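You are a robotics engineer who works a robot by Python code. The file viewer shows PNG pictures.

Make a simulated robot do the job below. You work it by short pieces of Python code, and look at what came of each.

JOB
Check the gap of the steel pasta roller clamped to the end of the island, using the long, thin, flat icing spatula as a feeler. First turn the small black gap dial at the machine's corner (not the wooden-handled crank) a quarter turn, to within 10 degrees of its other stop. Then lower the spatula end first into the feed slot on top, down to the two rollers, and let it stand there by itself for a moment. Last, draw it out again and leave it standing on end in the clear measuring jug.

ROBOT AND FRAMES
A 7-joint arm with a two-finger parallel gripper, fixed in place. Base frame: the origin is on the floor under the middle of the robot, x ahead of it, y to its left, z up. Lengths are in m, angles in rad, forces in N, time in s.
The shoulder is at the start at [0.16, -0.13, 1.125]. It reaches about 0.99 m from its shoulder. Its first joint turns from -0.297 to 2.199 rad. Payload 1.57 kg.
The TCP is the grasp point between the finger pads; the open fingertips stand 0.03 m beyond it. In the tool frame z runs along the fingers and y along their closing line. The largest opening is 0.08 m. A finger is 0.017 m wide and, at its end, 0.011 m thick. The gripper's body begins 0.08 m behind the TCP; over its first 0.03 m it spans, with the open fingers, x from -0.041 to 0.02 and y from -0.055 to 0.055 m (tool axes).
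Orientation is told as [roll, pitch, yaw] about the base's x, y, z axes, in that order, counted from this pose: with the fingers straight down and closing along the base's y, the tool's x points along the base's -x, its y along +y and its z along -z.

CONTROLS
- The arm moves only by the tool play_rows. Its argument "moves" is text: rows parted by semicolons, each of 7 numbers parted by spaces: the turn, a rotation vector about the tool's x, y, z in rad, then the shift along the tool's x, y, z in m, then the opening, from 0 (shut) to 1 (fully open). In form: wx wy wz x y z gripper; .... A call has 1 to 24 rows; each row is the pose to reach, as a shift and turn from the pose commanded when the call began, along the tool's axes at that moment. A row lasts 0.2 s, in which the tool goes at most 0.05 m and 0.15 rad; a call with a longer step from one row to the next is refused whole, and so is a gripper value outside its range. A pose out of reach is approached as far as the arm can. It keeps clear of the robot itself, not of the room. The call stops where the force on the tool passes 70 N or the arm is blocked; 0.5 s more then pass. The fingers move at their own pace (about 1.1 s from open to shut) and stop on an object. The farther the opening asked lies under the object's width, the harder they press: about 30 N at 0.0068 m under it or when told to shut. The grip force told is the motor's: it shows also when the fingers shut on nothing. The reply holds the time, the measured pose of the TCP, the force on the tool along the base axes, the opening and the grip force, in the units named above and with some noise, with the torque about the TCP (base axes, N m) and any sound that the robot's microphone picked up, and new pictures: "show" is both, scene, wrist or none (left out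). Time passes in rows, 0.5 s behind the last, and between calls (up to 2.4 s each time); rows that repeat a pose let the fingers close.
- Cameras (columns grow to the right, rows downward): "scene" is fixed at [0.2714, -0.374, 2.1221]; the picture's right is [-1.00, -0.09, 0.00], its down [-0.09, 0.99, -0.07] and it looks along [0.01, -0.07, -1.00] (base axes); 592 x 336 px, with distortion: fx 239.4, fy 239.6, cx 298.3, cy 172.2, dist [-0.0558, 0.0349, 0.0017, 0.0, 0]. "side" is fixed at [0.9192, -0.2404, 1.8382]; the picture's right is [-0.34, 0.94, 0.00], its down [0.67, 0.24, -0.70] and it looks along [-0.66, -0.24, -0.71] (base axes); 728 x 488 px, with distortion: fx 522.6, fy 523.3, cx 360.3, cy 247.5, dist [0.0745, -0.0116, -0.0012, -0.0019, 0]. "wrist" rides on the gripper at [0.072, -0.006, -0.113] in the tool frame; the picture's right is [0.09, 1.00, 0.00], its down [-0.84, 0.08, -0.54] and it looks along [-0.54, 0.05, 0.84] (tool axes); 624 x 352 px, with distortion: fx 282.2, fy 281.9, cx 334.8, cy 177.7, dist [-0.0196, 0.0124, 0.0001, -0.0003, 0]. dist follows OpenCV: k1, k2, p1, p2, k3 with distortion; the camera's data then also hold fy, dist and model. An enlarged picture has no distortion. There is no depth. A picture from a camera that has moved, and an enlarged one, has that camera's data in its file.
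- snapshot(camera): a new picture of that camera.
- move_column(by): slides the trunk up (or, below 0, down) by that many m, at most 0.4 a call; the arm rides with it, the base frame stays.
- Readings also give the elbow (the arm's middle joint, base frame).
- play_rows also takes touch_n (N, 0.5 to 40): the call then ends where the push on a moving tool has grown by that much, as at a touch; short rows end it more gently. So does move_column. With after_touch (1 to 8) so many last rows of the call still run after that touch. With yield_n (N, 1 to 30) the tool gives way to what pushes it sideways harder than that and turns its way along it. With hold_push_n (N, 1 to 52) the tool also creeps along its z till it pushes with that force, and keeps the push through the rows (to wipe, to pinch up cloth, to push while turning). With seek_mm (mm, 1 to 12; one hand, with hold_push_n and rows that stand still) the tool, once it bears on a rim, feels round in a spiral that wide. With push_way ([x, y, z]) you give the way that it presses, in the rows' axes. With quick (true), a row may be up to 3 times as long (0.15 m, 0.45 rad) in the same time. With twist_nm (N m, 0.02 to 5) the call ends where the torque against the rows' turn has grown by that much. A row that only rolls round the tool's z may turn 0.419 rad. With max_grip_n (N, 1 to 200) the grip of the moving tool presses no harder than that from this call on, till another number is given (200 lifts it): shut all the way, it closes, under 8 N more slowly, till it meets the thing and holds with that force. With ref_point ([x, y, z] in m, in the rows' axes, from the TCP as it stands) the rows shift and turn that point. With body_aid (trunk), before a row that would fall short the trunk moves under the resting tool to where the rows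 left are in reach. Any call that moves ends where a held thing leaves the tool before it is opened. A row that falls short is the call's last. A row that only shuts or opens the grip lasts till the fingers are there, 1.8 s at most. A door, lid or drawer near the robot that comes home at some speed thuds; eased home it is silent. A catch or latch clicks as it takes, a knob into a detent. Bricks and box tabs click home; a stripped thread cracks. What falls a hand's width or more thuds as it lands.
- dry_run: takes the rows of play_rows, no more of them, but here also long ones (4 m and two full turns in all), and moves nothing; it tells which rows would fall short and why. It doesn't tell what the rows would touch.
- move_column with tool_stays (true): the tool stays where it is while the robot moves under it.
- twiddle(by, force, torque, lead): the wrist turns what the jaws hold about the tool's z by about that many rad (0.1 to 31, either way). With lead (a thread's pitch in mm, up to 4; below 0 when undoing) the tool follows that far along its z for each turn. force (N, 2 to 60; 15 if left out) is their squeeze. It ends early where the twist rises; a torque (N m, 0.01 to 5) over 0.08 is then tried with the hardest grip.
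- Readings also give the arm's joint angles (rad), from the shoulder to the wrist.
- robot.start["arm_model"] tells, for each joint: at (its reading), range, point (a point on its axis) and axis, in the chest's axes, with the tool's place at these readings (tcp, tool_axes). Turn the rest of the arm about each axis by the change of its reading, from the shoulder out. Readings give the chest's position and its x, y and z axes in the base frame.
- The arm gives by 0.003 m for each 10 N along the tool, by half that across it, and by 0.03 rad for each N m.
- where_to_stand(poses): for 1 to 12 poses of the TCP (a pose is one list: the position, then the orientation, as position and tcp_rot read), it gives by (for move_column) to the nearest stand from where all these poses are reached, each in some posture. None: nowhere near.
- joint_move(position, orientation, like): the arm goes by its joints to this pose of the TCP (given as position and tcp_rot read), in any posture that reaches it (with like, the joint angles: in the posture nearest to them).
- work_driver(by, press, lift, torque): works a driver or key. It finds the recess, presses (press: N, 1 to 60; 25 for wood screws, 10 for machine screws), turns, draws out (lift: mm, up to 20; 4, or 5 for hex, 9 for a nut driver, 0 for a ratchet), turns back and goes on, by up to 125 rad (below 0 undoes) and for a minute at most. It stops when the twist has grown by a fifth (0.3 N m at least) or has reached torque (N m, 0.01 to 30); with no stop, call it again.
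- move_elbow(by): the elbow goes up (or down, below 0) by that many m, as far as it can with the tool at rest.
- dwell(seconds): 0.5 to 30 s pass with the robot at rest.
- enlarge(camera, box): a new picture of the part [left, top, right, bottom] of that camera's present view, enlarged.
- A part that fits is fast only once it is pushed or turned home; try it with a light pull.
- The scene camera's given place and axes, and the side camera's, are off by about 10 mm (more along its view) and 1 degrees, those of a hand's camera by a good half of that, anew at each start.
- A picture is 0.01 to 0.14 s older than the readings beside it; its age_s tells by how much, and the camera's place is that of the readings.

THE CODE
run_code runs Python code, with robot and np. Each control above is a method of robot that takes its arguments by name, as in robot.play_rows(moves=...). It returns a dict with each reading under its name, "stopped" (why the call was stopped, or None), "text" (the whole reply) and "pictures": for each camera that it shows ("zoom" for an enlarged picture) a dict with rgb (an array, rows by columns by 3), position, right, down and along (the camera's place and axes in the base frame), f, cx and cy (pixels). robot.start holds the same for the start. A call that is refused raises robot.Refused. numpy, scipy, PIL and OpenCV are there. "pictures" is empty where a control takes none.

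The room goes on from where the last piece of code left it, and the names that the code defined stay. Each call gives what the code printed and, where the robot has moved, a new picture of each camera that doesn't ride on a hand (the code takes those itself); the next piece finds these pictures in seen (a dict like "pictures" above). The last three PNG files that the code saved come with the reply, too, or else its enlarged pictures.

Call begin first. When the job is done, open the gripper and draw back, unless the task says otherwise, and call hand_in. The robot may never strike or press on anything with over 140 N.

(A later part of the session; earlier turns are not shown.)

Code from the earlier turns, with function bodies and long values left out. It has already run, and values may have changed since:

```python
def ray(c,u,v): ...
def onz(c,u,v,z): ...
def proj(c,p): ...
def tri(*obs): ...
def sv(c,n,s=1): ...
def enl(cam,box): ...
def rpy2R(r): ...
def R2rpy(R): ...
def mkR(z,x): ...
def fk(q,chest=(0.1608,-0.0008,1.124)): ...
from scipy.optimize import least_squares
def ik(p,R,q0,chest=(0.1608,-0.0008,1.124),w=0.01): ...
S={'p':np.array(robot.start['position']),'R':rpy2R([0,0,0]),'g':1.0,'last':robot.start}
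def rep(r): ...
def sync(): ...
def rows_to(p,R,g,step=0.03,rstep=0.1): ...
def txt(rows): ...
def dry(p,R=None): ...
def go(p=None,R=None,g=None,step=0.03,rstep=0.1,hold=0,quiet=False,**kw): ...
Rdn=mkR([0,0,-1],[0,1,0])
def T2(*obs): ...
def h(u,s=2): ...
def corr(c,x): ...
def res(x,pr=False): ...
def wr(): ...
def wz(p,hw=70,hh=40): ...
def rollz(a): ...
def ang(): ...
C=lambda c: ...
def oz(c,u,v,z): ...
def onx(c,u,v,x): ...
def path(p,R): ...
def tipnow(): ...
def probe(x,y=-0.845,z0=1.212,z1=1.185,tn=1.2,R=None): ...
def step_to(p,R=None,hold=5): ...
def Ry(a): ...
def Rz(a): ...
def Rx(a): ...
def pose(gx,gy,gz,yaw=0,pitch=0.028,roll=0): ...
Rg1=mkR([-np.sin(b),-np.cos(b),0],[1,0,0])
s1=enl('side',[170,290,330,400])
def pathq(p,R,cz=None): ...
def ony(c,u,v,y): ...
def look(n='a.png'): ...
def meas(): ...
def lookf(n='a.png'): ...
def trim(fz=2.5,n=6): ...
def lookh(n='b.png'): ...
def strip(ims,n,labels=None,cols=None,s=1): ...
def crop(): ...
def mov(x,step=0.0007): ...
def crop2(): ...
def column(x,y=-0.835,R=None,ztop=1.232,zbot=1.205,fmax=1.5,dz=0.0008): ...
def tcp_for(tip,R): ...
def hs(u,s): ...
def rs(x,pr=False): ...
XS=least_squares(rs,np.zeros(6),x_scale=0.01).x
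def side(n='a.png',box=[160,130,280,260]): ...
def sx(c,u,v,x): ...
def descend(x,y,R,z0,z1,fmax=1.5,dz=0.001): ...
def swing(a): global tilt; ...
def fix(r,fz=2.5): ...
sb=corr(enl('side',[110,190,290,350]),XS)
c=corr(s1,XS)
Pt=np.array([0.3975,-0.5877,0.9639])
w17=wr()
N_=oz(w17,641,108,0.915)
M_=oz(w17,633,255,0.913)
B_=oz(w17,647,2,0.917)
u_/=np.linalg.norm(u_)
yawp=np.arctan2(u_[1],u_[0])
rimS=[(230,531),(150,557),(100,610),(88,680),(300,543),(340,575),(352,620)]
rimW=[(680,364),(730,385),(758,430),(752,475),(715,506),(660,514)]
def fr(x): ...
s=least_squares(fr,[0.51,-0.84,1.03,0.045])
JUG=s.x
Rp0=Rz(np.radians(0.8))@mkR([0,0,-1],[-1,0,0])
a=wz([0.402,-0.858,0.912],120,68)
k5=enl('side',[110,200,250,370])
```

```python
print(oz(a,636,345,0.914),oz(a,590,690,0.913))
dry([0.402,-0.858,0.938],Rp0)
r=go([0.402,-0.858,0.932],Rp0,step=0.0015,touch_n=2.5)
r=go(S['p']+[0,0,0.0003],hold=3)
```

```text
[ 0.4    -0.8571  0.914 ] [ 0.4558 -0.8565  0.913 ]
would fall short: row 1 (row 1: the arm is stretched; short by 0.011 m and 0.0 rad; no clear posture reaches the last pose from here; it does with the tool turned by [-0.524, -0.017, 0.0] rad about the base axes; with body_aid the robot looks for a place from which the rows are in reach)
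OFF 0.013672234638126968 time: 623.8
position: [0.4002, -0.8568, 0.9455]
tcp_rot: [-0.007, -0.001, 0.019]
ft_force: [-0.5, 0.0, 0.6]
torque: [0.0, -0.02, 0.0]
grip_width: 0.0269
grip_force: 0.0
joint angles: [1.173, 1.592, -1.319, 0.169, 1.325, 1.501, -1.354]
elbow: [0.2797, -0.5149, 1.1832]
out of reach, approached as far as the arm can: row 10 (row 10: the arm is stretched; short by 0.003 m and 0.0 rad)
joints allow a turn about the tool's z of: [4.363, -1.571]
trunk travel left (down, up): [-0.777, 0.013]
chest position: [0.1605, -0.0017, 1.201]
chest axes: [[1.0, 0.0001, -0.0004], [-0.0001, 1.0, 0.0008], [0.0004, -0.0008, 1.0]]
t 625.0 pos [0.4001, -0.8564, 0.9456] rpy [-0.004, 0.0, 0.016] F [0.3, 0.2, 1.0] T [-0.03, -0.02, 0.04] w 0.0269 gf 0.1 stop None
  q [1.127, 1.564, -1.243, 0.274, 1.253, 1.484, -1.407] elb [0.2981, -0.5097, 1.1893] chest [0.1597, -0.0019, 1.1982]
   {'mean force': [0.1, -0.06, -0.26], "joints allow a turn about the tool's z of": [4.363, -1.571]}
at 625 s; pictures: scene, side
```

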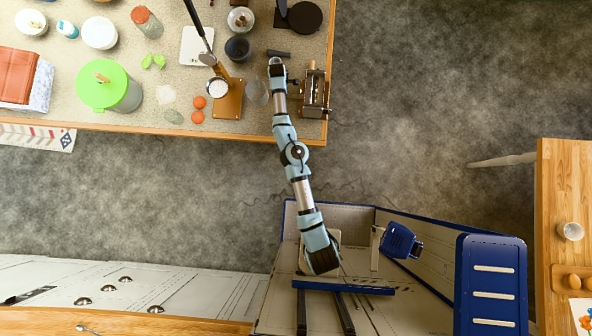

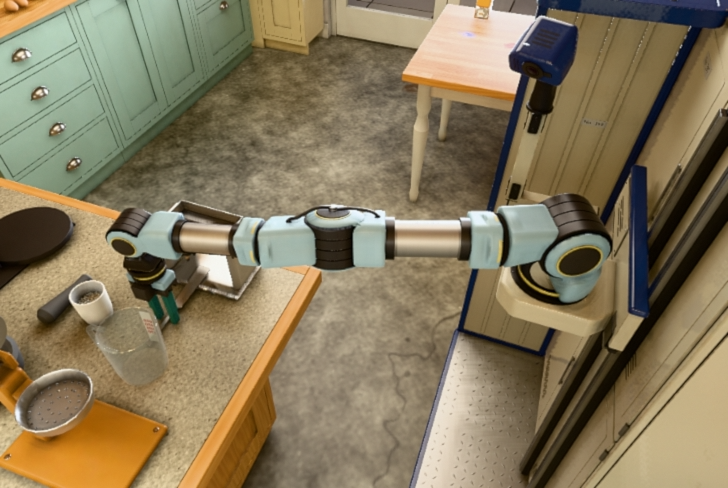

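```python
Rp1=Rx(-0.06)@Rp0
FT=np.array([0,0,0.03])
def ft(p): return np.array(p)-Rp1@FT
dry(ft([0.401,-0.857,0.908]),Rp1)
r=go(ft([0.401,-0.857,0.917]),Rp1,rstep=0.01,g=0.24,hold=1)
a=wz([0.402,-0.858,0.912],100,56);sv(a,'a.png',2)
```

```text
every row is in reach
t 626.9 pos [0.4026, -0.8547, 0.947] rpy [-0.058, -0.002, 0.011] F [-0.4, -1.0, 0.2] T [-0.02, -0.01, -0.02] w 0.0188 gf 0.1 stop None
  q [0.984, 1.529, -1.292, 0.572, 1.312, 1.398, -1.548] elb [0.3515, -0.4867, 1.2051] chest [0.1599, -0.001, 1.196]
   {"joints allow a turn about the tool's z of": [4.538, -1.396]}
at 627 s; pictures: scene, side, a.png
```

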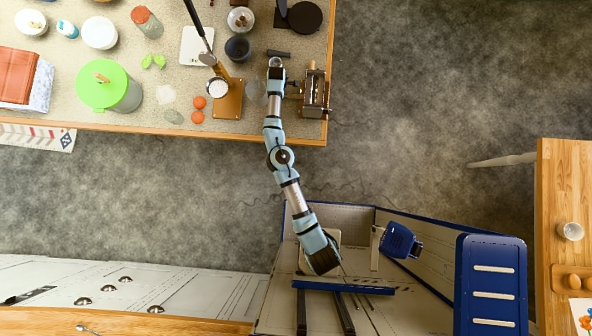

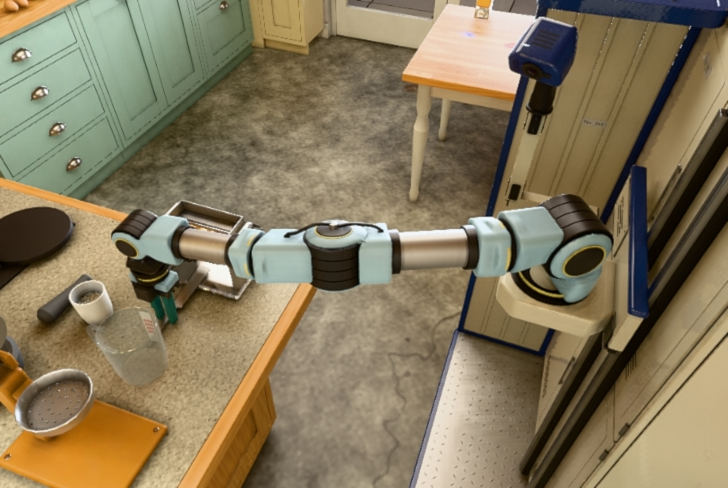

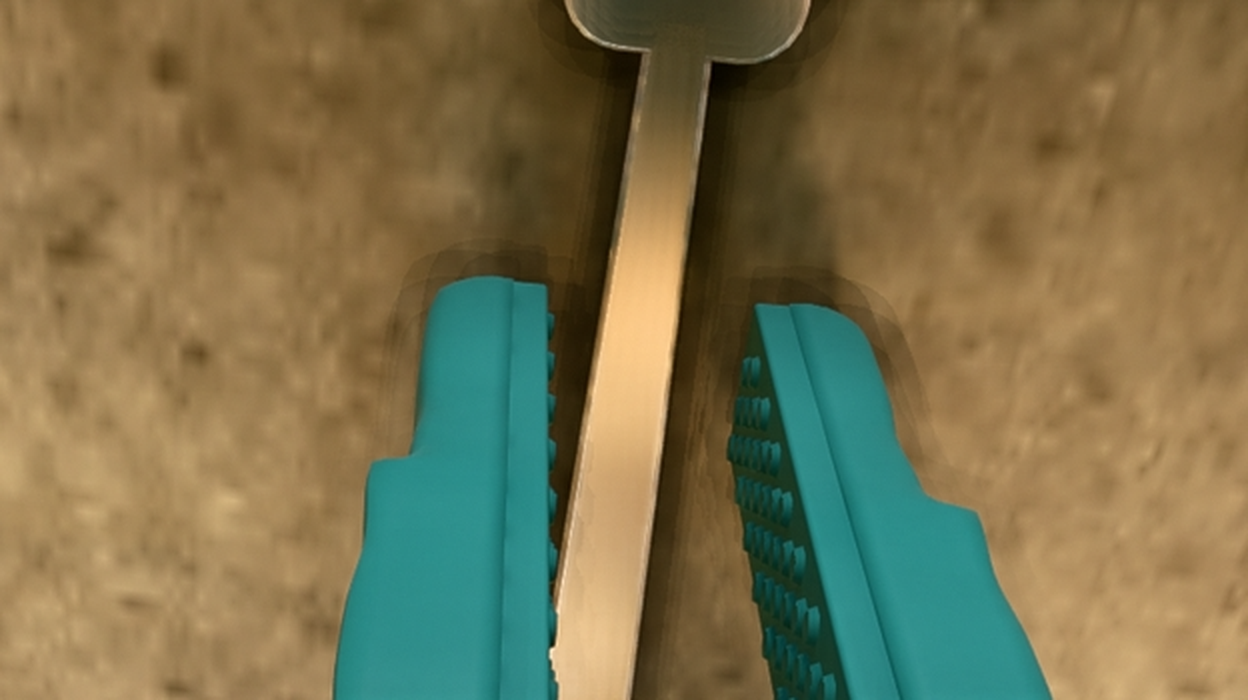

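```python
r=go(ft([0.401,-0.8572,0.904]),Rp1,step=0.001,touch_n=2.5)
r=go(g=0.0,hold=5,max_grip_n=30)
pg=np.array(r['position']);Rg=rpy2R(r['tcp_rot'])
if 0.005<r['grip_width']<0.012:
    go(S['p']+[-0.003,0.001,0.008],step=0.002,quiet=True)
    go(S['p']+[-0.004,0.004,0.030],step=0.004,hold=2)
a=wr();sv(a,'a.png',2)
k5=enl('side',[110,200,250,370]);sv(k5,'b.png',1.5)
```

```text
t 629.1 pos [0.4017, -0.8549, 0.941] rpy [-0.058, 0.0, 0.011] F [0.0, -0.1, 0.0] T [0.0, -0.02, 0.04] w 0.0188 gf 0.2 stop stopped in row 9: the force on the tool changed by as much as was asked; the commanded pose now lies on the row's line, as far along as the tool got
  q [0.981, 1.534, -1.286, 0.578, 1.311, 1.389, -1.55] elb [0.3527, -0.4858, 1.2026] chest [0.1599, -0.0009, 1.196]
   {"joints allow a turn about the tool's z of": [4.538, -1.396], 'stopped in row 9': "the force on the tool changed by as much as was asked; the commanded pose now lies on the row's line, as far along as the tool got"}
t 630.6 pos [0.4016, -0.8552, 0.9408] rpy [-0.058, 0.0, 0.012] F [-0.7, -0.8, 0.7] T [-0.03, 0.0, 0.0] w 0.0101 gf 29.8 stop None
  q [0.984, 1.534, -1.286, 0.572, 1.309, 1.391, -1.546] elb [0.354, -0.4852, 1.1995] chest [0.1599, -0.001, 1.196]
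   {'mean force': [-0.14, 0.03, 0.4], "joints allow a turn about the tool's z of": [4.538, -1.396]}
t 634.0 pos [0.3961, -0.8494, 0.9795] rpy [-0.058, -0.002, 0.011] F [0.6, 0.4, -0.1] T [0.02, -0.05, -0.02] w 0.0101 gf 30.6 stop None
  q [0.948, 1.466, -1.279, 0.672, 1.279, 1.417, -1.6] elb [0.3643, -0.4774, 1.2271] chest [0.1599, -0.001, 1.196]
   {'mean force': [-0.02, -0.01, -0.18], "joints allow a turn about the tool's z of": [4.538, -1.396]}
at 634 s; pictures: scene, side, a.png, b.png
```

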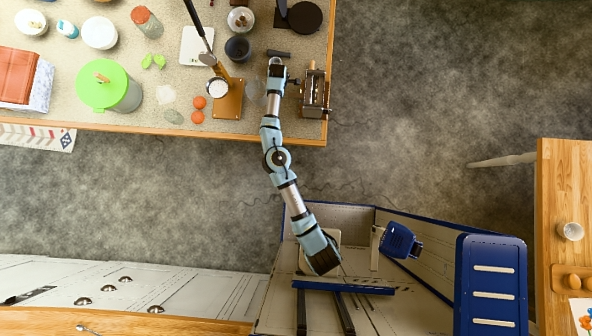

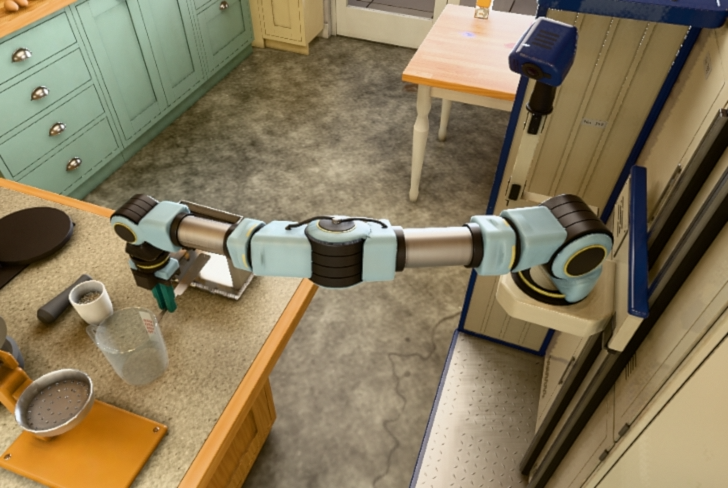

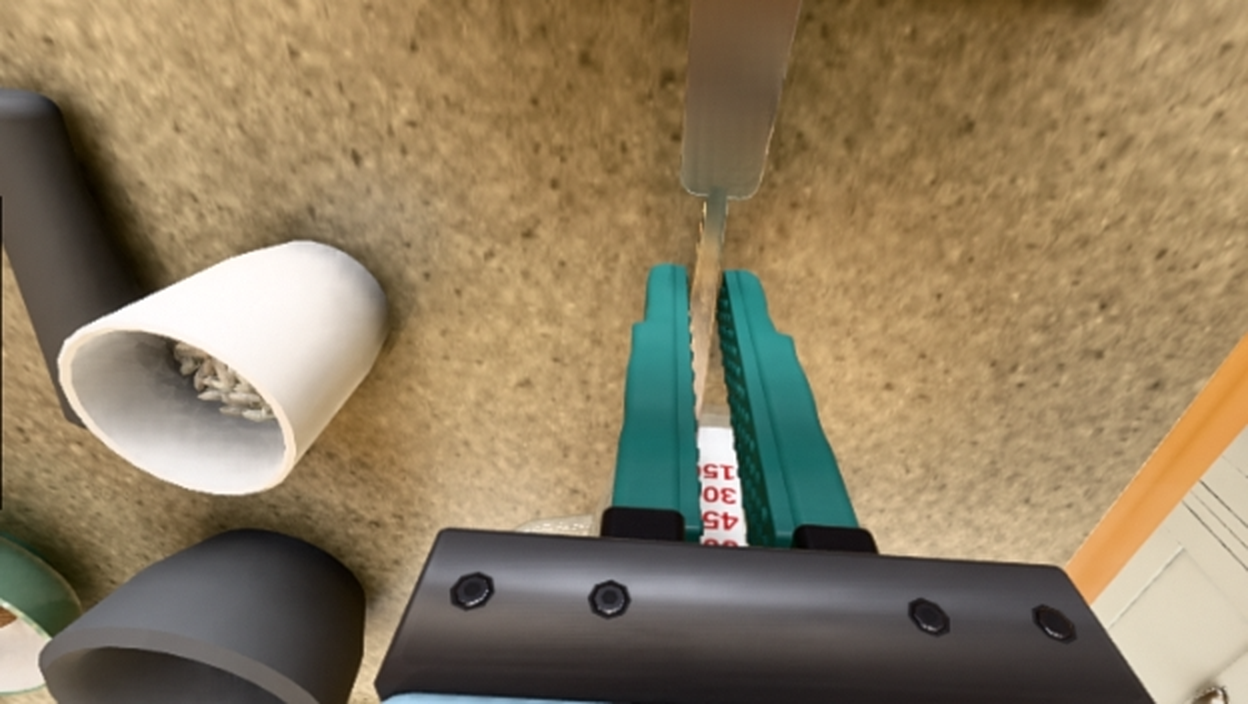

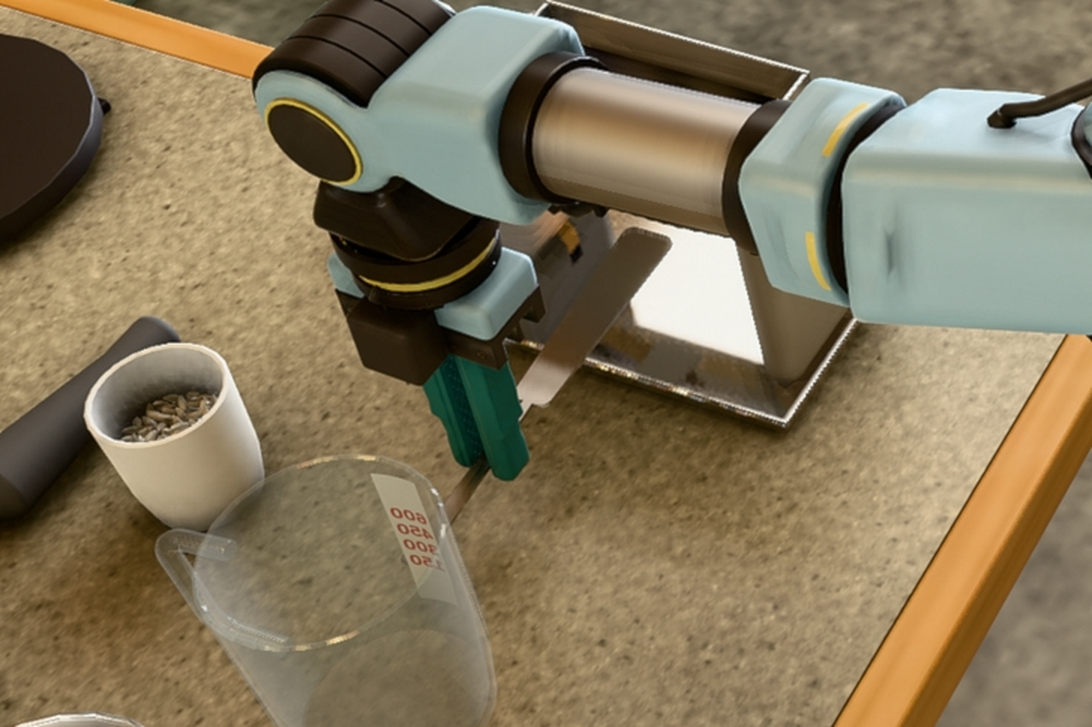

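```python
TIP=Rg.T@(np.array([0.251,-0.860,0.918])-pg);HND=Rg.T@(np.array([0.470,-0.856,0.912])-pg);print(TIP,HND)
go(S['p']+[-0.010,0.002,0.004],step=0.004,quiet=True)
piv=S['p']+S['R']@TIP
for a_ in (10,10,8):
    Q=Rz(np.radians(a_));r=go(piv+Q@(S['p']-piv),Q@S['R'],step=0.006,rstep=0.04,touch_n=3,quiet=True)
    if r['stopped']: break
else:
    u_=-S['R'][:,0].copy();u_[2]=0
    r=go(S['p']+0.075*u_,step=0.005,touch_n=3)
print(tipnow())
k5=enl('side',[110,200,280,390]);sv(k5,'b.png',1.5)
```

```text
[ 0.1506 -0.0017  0.0229] [-0.0684  0.0001  0.0288]
t 642.7 pos [0.4317, -0.741, 0.9821] rpy [-0.059, 0.0, 0.497] F [-0.6, -0.8, -0.3] T [0.03, 0.0, -0.02] w 0.0101 gf 30.3 stop None
  q [0.586, 1.335, -1.246, 1.292, 1.288, 1.288, -2.307] elb [0.4685, -0.3785, 1.2796] chest [0.1607, 0.0001, 1.1977]
   {"joints allow a turn about the tool's z of": [5.236, -0.698]}
[ 0.3007 -0.8155  0.9593]
at 643 s; pictures: scene, side, b.png
```

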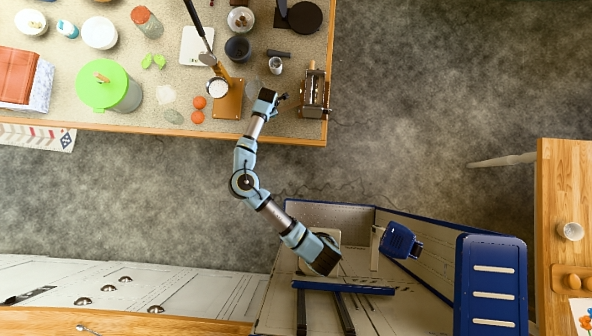

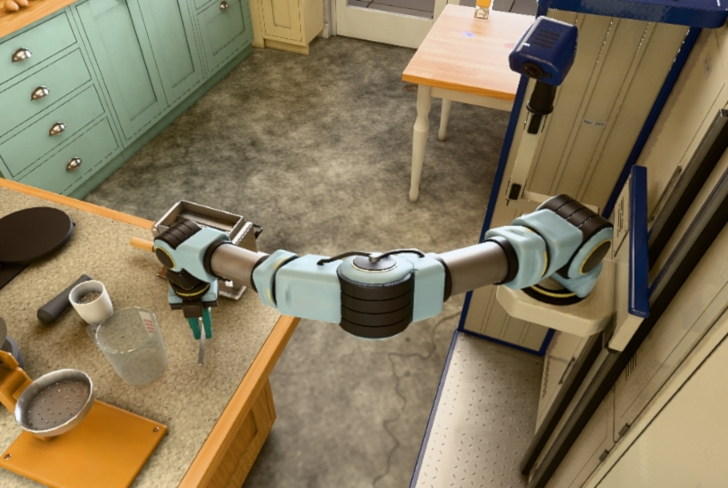

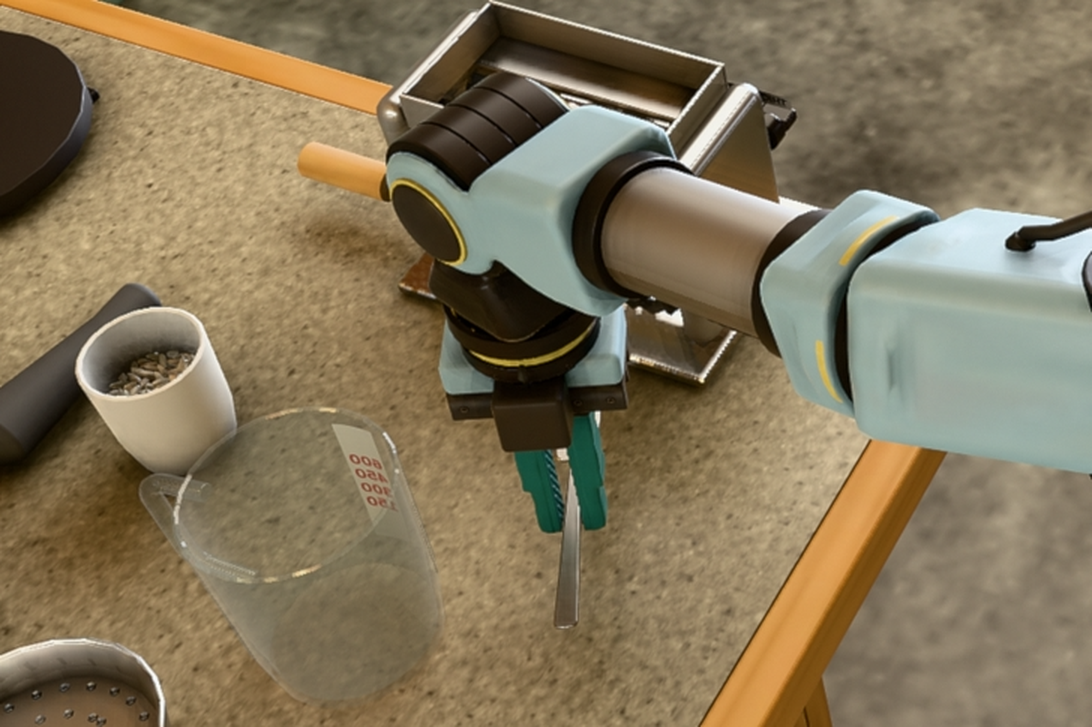

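```python
go(S['p']+[0.008,0.01,0.03],step=0.006,quiet=True)
go([0.43,-0.72,1.13],step=0.015,quiet=True)
Rq=Rx(-0.035)@Rdn
path([0.385,-0.705,1.13],Rq)
go([0.385,-0.705,1.13],Rq,rstep=0.1)
go([0.385,-0.7115,0.965],Rq,step=0.015)
print(tipnow())
a=wr();sv(a,'a.png',2)
k5=corr(enl('side',[150,270,330,400]),XS);sv(k5,'b.png',1.5)
```

```text
[ 0.425  -0.7183  1.13  ] tip [ 0.2808 -0.7613  1.1058] wrist [ 0.4196 -0.7065  1.3546]
[ 0.42   -0.7167  1.13  ] tip [ 0.27   -0.7256  1.1046] wrist [ 0.4156 -0.7047  1.3546]
[ 0.415 -0.715  1.13 ] tip [ 0.2671 -0.6894  1.1034] wrist [ 0.4115 -0.7031  1.3547]
[ 0.41   -0.7133  1.13  ] tip [ 0.2721 -0.6546  1.1024] wrist [ 0.4075 -0.7017  1.3547]
[ 0.405  -0.7117  1.13  ] tip [ 0.2843 -0.623   1.1017] wrist [ 0.4033 -0.7005  1.3547]
[ 0.4  -0.71  1.13] tip [ 0.3029 -0.5961  1.1013] wrist [ 0.399  -0.6995  1.3548]
[ 0.395  -0.7083  1.13  ] tip [ 0.3267 -0.5752  1.1011] wrist [ 0.3945 -0.6986  1.3548]
[ 0.39   -0.7067  1.13  ] tip [ 0.3541 -0.5614  1.1013] wrist [ 0.3899 -0.6978  1.3548]
[ 0.385 -0.705  1.13 ] tip [ 0.3833 -0.5552  1.1018] wrist [ 0.385  -0.6971  1.3549]
t 650.9 pos [0.3859, -0.7032, 1.1293] rpy [-0.002, -0.041, -1.573] F [0.4, -0.4, -0.2] T [-0.03, 0.02, 0.0] w 0.0101 gf 29.9 stop None
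  q [0.501, 1.269, -1.602, 1.421, 1.29, 1.606, -0.365] elb [0.4802, -0.3472, 1.3156] chest [0.1599, 0.0003, 1.1955]
   {"joints allow a turn about the tool's z of": [3.316, -4.014]}
t 653.7 pos [0.3861, -0.7122, 0.9644] rpy [-0.003, -0.042, -1.568] F [0.3, -0.2, -1.0] T [-0.04, -0.01, 0.0] w 0.0101 gf 30.2 stop None
  q [0.513, 1.478, -1.431, 1.48, 1.48, 1.401, -0.412] elb [0.4923, -0.3604, 1.2334] chest [0.1605, -0.0011, 1.2014]
   {"joints allow a turn about the tool's z of": [3.316, -2.618]}
[ 0.3839 -0.5627  0.9352]
at 654 s; pictures: scene, side, a.png, b.png
```

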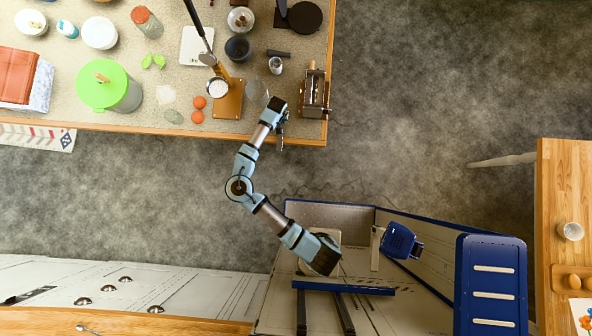

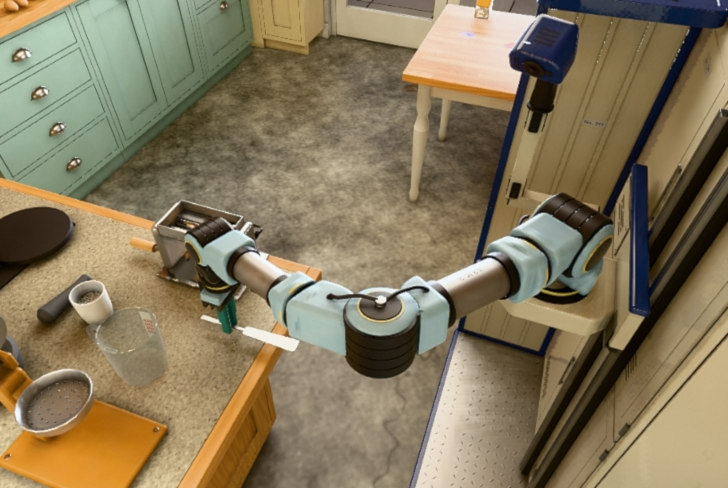

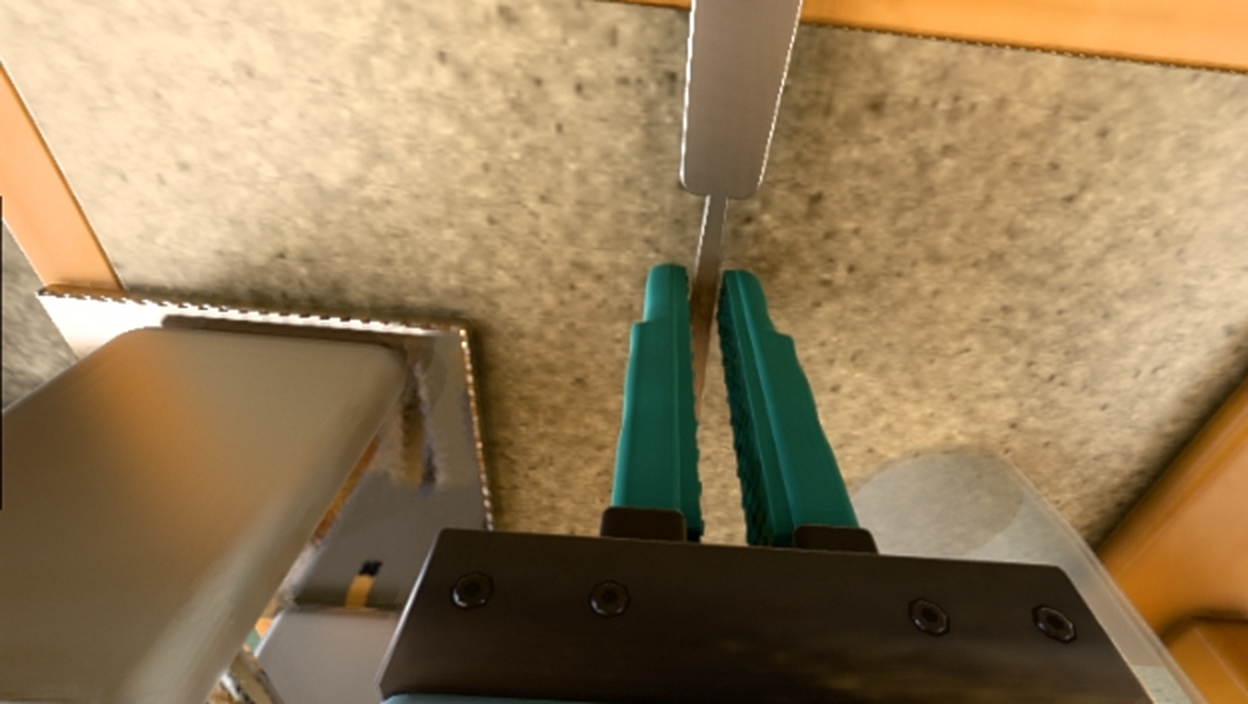

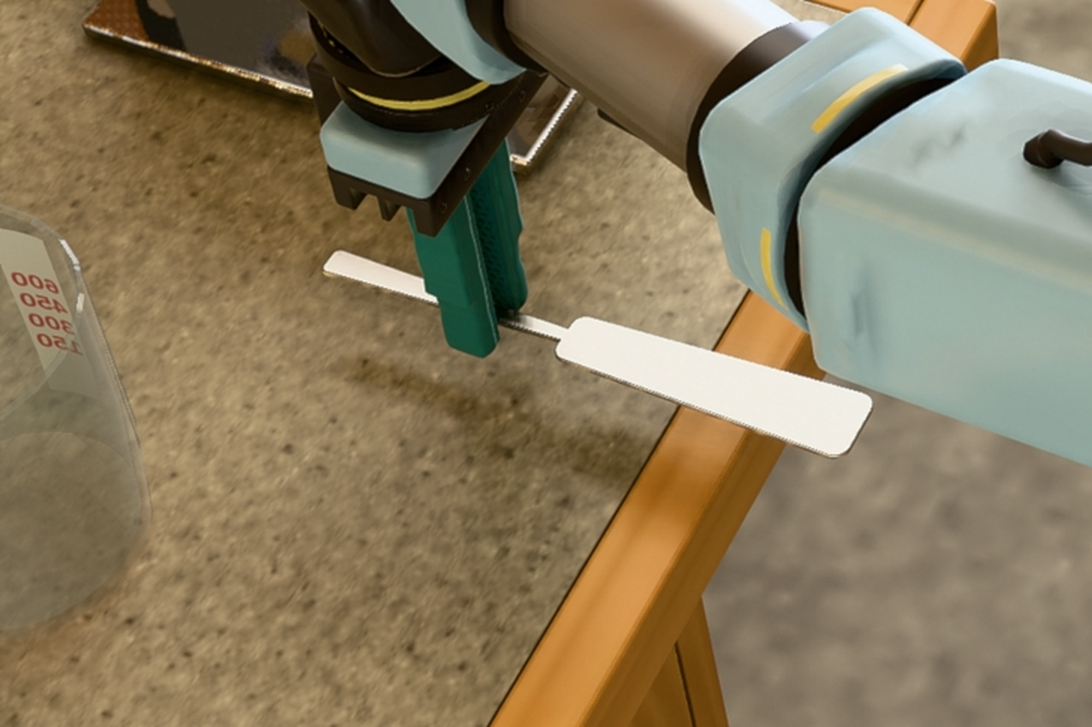

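```python
print(sx(k5,856,426,0.385),sx(k5,331,263,0.385))
go([0.385,-0.7115,0.952],step=0.004,quiet=True)
for z in np.arange(0.950,0.936,-0.0015):
    r=step_to([0.385,-0.7115,z],hold=3)
    if r['mean force'][2]>1.5: break
```

```text
[ 0.385  -0.5644  0.9406] [ 0.385  -0.7815  0.9339]
cmd [ 0.385  -0.7115  0.95  ] tcp [0.3858, -0.7119, 0.9505] tip [ 0.3838 -0.5623  0.9214] F [-0.27, -0.11, -0.27] T [-0.05, 0.02, 0.02] w 0.0101
cmd [ 0.385  -0.7115  0.9485] tcp [0.3862, -0.7107, 0.9489] tip [ 0.3842 -0.5611  0.9198] F [-0.29, -0.03, -0.18] T [-0.04, -0.02, 0.02] w 0.0101
cmd [ 0.385  -0.7115  0.947 ] tcp [0.3858, -0.7115, 0.9471] tip [ 0.3838 -0.5619  0.918 ] F [0.1, 0.01, -0.28] T [-0.01, 0.0, -0.01] w 0.0101
cmd [ 0.385  -0.7115  0.9455] tcp [0.3849, -0.7105, 0.9455] tip [ 0.3829 -0.5609  0.9164] F [0.32, 0.02, -0.38] T [-0.03, -0.04, -0.03] w 0.0101
cmd [ 0.385  -0.7115  0.944 ] tcp [0.3849, -0.7107, 0.9432] tip [ 0.3829 -0.5611  0.9141] F [0.31, -0.02, -0.39] T [-0.03, -0.04, 0.02] w 0.0101
cmd [ 0.385  -0.7115  0.9425] tcp [0.3862, -0.7098, 0.9421] tip [ 0.3842 -0.5602  0.913 ] F [-0.16, 0.5, -0.45] T [-0.06, 0.02, -0.01] w 0.0101
cmd [ 0.385  -0.7115  0.941 ] tcp [0.385, -0.7101, 0.9406] tip [ 0.383  -0.5605  0.9115] F [-0.03, 0.01, -0.73] T [-0.03, -0.03, 0.01] w 0.0101
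cmd [ 0.385  -0.7115  0.9395] tcp [0.3855, -0.7118, 0.9397] tip [ 0.3838 -0.5622  0.9105] F [-0.73, -0.62, 3.9] T [-0.03, 0.01, 0.05] w 0.0101
at 662 s; pictures: scene, side
```

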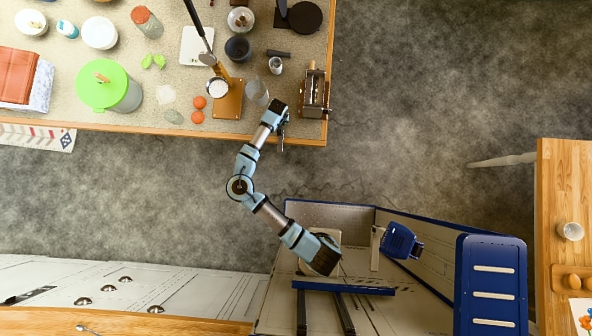

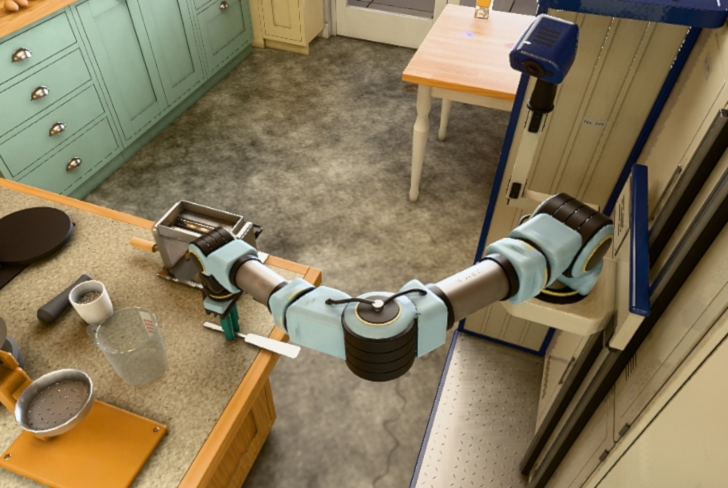

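```python
go(S['p']+[0,-0.001,0.0008],step=0.001,quiet=True)
go(g=0.35,hold=4)
go([0.385,-0.70,1.0],step=0.012,quiet=True)
go([0.40,-0.58,1.03],Rdn,step=0.02)
r=robot.move_elbow(by=0.15);rep(r)
w18=wr();sv(w18,'a.png',2)
```

```text
t 664.4 pos [0.3846, -0.7106, 0.9401] rpy [-0.004, -0.039, -1.569] F [-1.4, 1.0, 3.3] T [-0.01, -0.02, 0.02] w 0.0275 gf 0.0 stop None
  q [0.52, 1.499, -1.393, 1.473, 1.494, 1.365, -0.412] elb [0.4867, -0.3622, 1.2257] chest [0.1604, -0.001, 1.2014]
   {'mean force': [-1.69, 0.23, 2.7], "joints allow a turn about the tool's z of": [3.316, -2.618]}
t 668.0 pos [0.4, -0.5798, 1.028] rpy [-0.002, -0.007, -1.571] F [0.1, -0.4, -0.6] T [0.02, -0.01, 0.03] w 0.0278 gf 0.1 stop None
  q [0.201, 1.351, -1.524, 1.887, 1.377, 1.452, -0.501] elb [0.5376, -0.2464, 1.2874] chest [0.1605, -0.0008, 1.2013]
   {"joints allow a turn about the tool's z of": [3.491, -4.363]}
t 669.5 pos [0.4, -0.5795, 1.0276] rpy [0.0, -0.005, -1.572] F [0.5, 1.2, -0.4] T [0.01, -0.02, -0.03] w 0.0278 gf 0.0 stop None
  q [0.349, 0.895, -1.047, 1.887, 0.96, 0.963, -0.283] elb [0.4562, -0.2713, 1.4378] chest [0.1606, -0.0008, 1.2016]
at 670 s; pictures: scene, side, a.png
```

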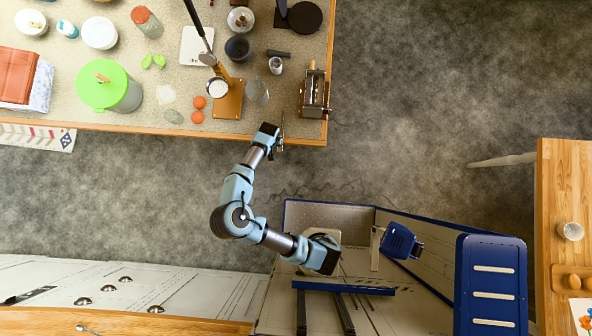

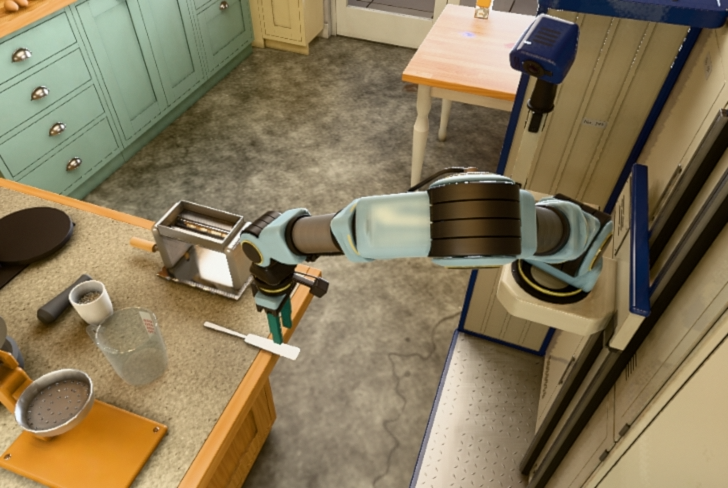

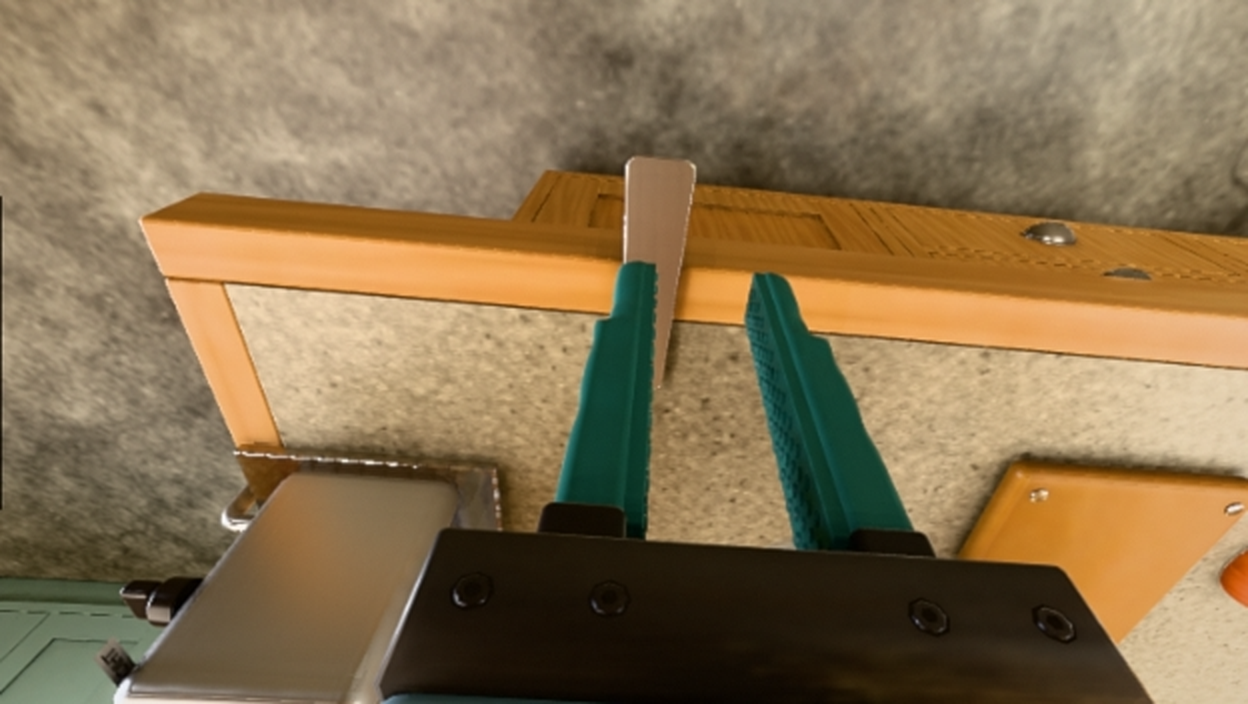

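```python
print(oz(w18,661,157,0.914),oz(w18,654,258,0.914),oz(w18,625,170,0.914),oz(w18,695,172,0.914))
k5=corr(enl('side',[170,290,330,400]),XS);sv(k5,'c.png',1.5)
go([0.48,-0.55,1.11],Rdn,step=0.025,g=0.4,quiet=True)
r=robot.move_column(by=-0.075);rep(r);S['p']=S['p']+[0,0,-0.075]
pathq([0.48,-0.53,1.02],Rg1);dry([0.48,-0.53,1.02],Rg1)
```

```text
[ 0.3857 -0.5612  0.914 ] [ 0.3861 -0.6062  0.914 ] [ 0.3711 -0.5679  0.914 ] [ 0.4003 -0.566   0.914 ]
t 672.4 pos [0.4814, -0.5478, 1.0343] rpy [0.0, -0.005, -1.572] F [0.3, -0.4, -0.1] T [0.0, 0.03, -0.01] w 0.0323 gf 0.0 stop None
  q [0.15, 0.824, -1.155, 1.772, 0.834, 1.126, -0.016] elb [0.4559, -0.2123, 1.3886] chest [0.1598, -0.0003, 1.1268]
[ 0.48   -0.5483  1.0338] [ 0.09  0.79 -1.19  1.89  0.95  0.96  0.01] 0.0 [ 0.45 -0.19  1.4 ] [ 0.46 -0.52  1.26]
[ 0.48   -0.5467  1.0325] [ 0.02  0.75 -1.21  2.01  1.08  0.79  0.01] 0.0 [ 0.44 -0.17  1.41] [ 0.45 -0.49  1.25]
[ 0.48   -0.545   1.0312] [-0.04  0.71 -1.21  2.11  1.26  0.6  -0.03] 0.0 [ 0.43 -0.16  1.42] [ 0.44 -0.46  1.23]
[ 0.48   -0.5433  1.03  ] [-0.11  0.7  -1.21  2.21  1.58  0.45 -0.18] 0.0 [ 0.43 -0.14  1.43] [ 0.43 -0.43  1.22]
[ 0.48   -0.5417  1.0288] [-0.22  0.85 -1.32  2.29  1.98  0.5  -0.33] 0.0 [ 0.47 -0.1   1.39] [ 0.43 -0.4   1.2 ]
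[ 0.48   -0.54    1.0275] [-0.26  0.85 -1.27  2.34  2.46  0.41 -0.62] 0.001 [ 0.47 -0.09  1.38] [ 0.43 -0.38  1.17]
[ 0.48   -0.5383  1.0263] [-0.26  0.91 -1.22  2.36  2.86  0.42 -0.81] 0.126 [ 0.48 -0.08  1.37] [ 0.44 -0.37  1.15]
[ 0.48   -0.5367  1.025 ] [-0.26  1.07 -1.27  2.34  2.86  0.48 -0.57] 0.414 [ 0.52 -0.07  1.31] [ 0.44 -0.38  1.13]
[ 0.48   -0.535   1.0237] [-0.26  1.23 -1.32  2.3   2.86  0.46 -0.32] 0.685 [ 0.54 -0.07  1.25] [ 0.45 -0.39  1.12]
[ 0.48   -0.5333  1.0225] [-0.26  1.39 -1.36  2.21  2.86  0.31 -0.05] 0.91 [ 0.55 -0.06  1.19] [ 0.47 -0.4   1.1 ]
[ 0.48   -0.5317  1.0212] [-0.26  1.05 -0.88  2.23  1.46 -0.74  1.48] 0.001 [ 0.52 -0.07  1.31] [ 0.51 -0.31  1.04]
[ 0.48 -0.53  1.02] [-0.24  1.1  -0.84  2.14  1.69 -0.85  1.44] 0.0 [ 0.53 -0.07  1.28] [ 0.54 -0.31  1.02]
every row is in reach
at 672 s; pictures: scene, side, c.png
```

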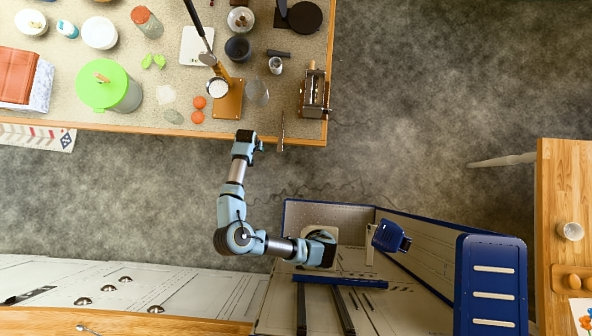

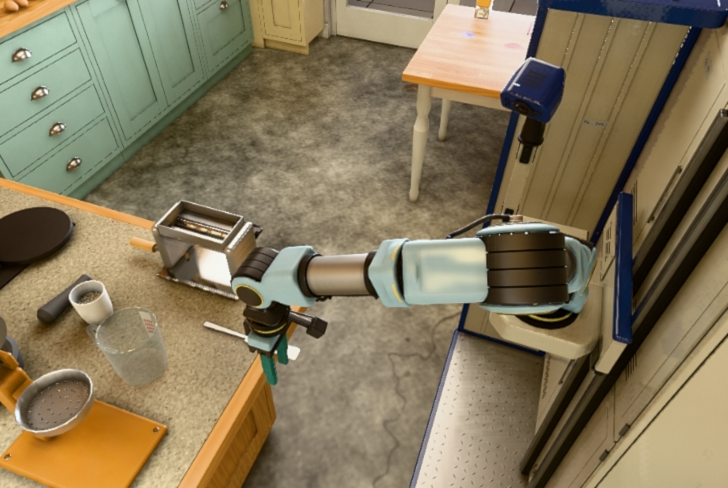

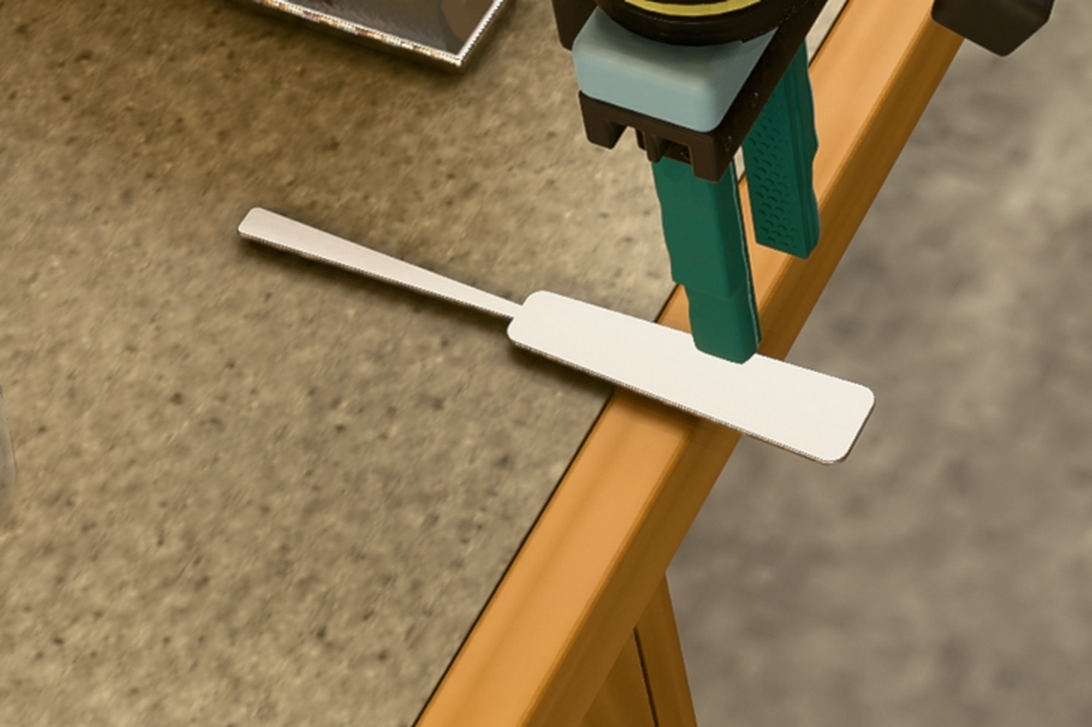

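```python
r=robot.move_elbow(by=0.08);rep(r)
pathq([0.48,-0.53,1.02],Rg1)
r=go([0.48,-0.53,1.02],Rg1,rstep=0.08)
if np.linalg.norm(np.array(r['position'])-[0.48,-0.53,1.02])<0.008:
    P0=np.array([0.3895,-0.568,0.915])
    go(P0-0.07*Rg1[:,2]+[0.01,0,0.03],step=0.02,quiet=True)
    go(P0-0.055*Rg1[:,2],step=0.01,hold=1)
    w19z=wz([0.386,-0.59,0.914],100,56);sv(w19z,'b.png',2)
```

```text
t 674.1 pos [0.4815, -0.5475, 1.0342] rpy [-0.002, -0.005, -1.572] F [0.2, -1.3, 0.5] T [-0.01, 0.02, -0.02] w 0.0323 gf 0.0 stop None
  q [0.567, 0.541, -0.466, 1.772, 0.295, 0.895, 0.41] elb [0.3529, -0.2717, 1.4518] chest [0.1597, -0.0004, 1.1266]
[ 0.48   -0.5483  1.0338] [ 0.53  0.49 -0.49  1.89  0.34  0.7   0.48] 0.0 [ 0.34 -0.26  1.47] [ 0.46 -0.52  1.26]
[ 0.48   -0.5467  1.0325] [ 0.48  0.44 -0.51  2.01  0.39  0.48  0.56] 0.0 [ 0.33 -0.24  1.48] [ 0.45 -0.49  1.25]
[ 0.48   -0.545   1.0312] [ 0.42  0.41 -0.54  2.11  0.44  0.27  0.64] 0.0 [ 0.32 -0.23  1.48] [ 0.44 -0.46  1.23]
[ 0.48   -0.5433  1.03  ] [ 0.36  0.39 -0.55  2.21  0.52  0.04  0.72] 0.0 [ 0.32 -0.22  1.49] [ 0.43 -0.43  1.22]
[ 0.48   -0.5417  1.0288] [ 0.33  0.4  -0.53  2.29  0.59 -0.19  0.81] 0.0 [ 0.33 -0.21  1.48] [ 0.43 -0.4   1.2 ]
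[ 0.48   -0.54    1.0275] [ 0.29  0.43 -0.51  2.34  0.67 -0.41  0.92] 0.0 [ 0.35 -0.21  1.48] [ 0.43 -0.38  1.17]
[ 0.48   -0.5383  1.0263] [ 0.24  0.49 -0.49  2.37  0.77 -0.61  1.03] 0.0 [ 0.37 -0.2   1.47] [ 0.44 -0.35  1.15]
[ 0.48   -0.5367  1.025 ] [ 0.19  0.57 -0.48  2.38  0.89 -0.78  1.15] 0.0 [ 0.4  -0.2   1.45] [ 0.45 -0.34  1.12]
[ 0.48   -0.535   1.0237] [ 0.15  0.65 -0.46  2.35  1.04 -0.92  1.25] 0.0 [ 0.43 -0.19  1.43] [ 0.47 -0.32  1.09]
[ 0.48   -0.5333  1.0225] [ 0.12  0.74 -0.45  2.3   1.2  -1.04  1.33] 0.0 [ 0.45 -0.18  1.4 ] [ 0.49 -0.31  1.07]
[ 0.48   -0.5317  1.0212] [ 0.09  0.82 -0.44  2.23  1.36 -1.14  1.4 ] 0.0 [ 0.48 -0.18  1.37] [ 0.51 -0.31  1.04]
[ 0.48 -0.53  1.02] [ 0.09  0.9  -0.43  2.14  1.52 -1.23  1.45] 0.0 [ 0.49 -0.18  1.35] [ 0.54 -0.31  1.02]
t 681.3 pos [0.4815, -0.5283, 1.0188] rpy [1.577, 0.001, 2.88] F [0.3, -0.1, -0.2] T [-0.01, 0.04, 0.03] w 0.0323 gf 0.1 stop None
  q [0.059, 0.913, -0.454, 2.145, 1.527, -1.213, 1.461] elb [0.4992, -0.1654, 1.3442] chest [0.1598, -0.0001, 1.1271]
   {"joints allow a turn about the tool's z of": [1.571, -4.363]}
t 684.0 pos [0.4033, -0.5133, 0.9141] rpy [1.577, -0.001, 2.879] F [0.4, 0.0, 0.2] T [0.0, 0.0, 0.0] w 0.0323 gf 0.0 stop None
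  q [0.108, 1.183, -0.398, 2.234, 1.475, -1.223, 1.836] elb [0.546, -0.1886, 1.2459] chest [0.1598, -0.0001, 1.1271]
   {"joints allow a turn about the tool's z of": [1.222, -4.712]}
at 684 s; pictures: scene, side, b.png
```

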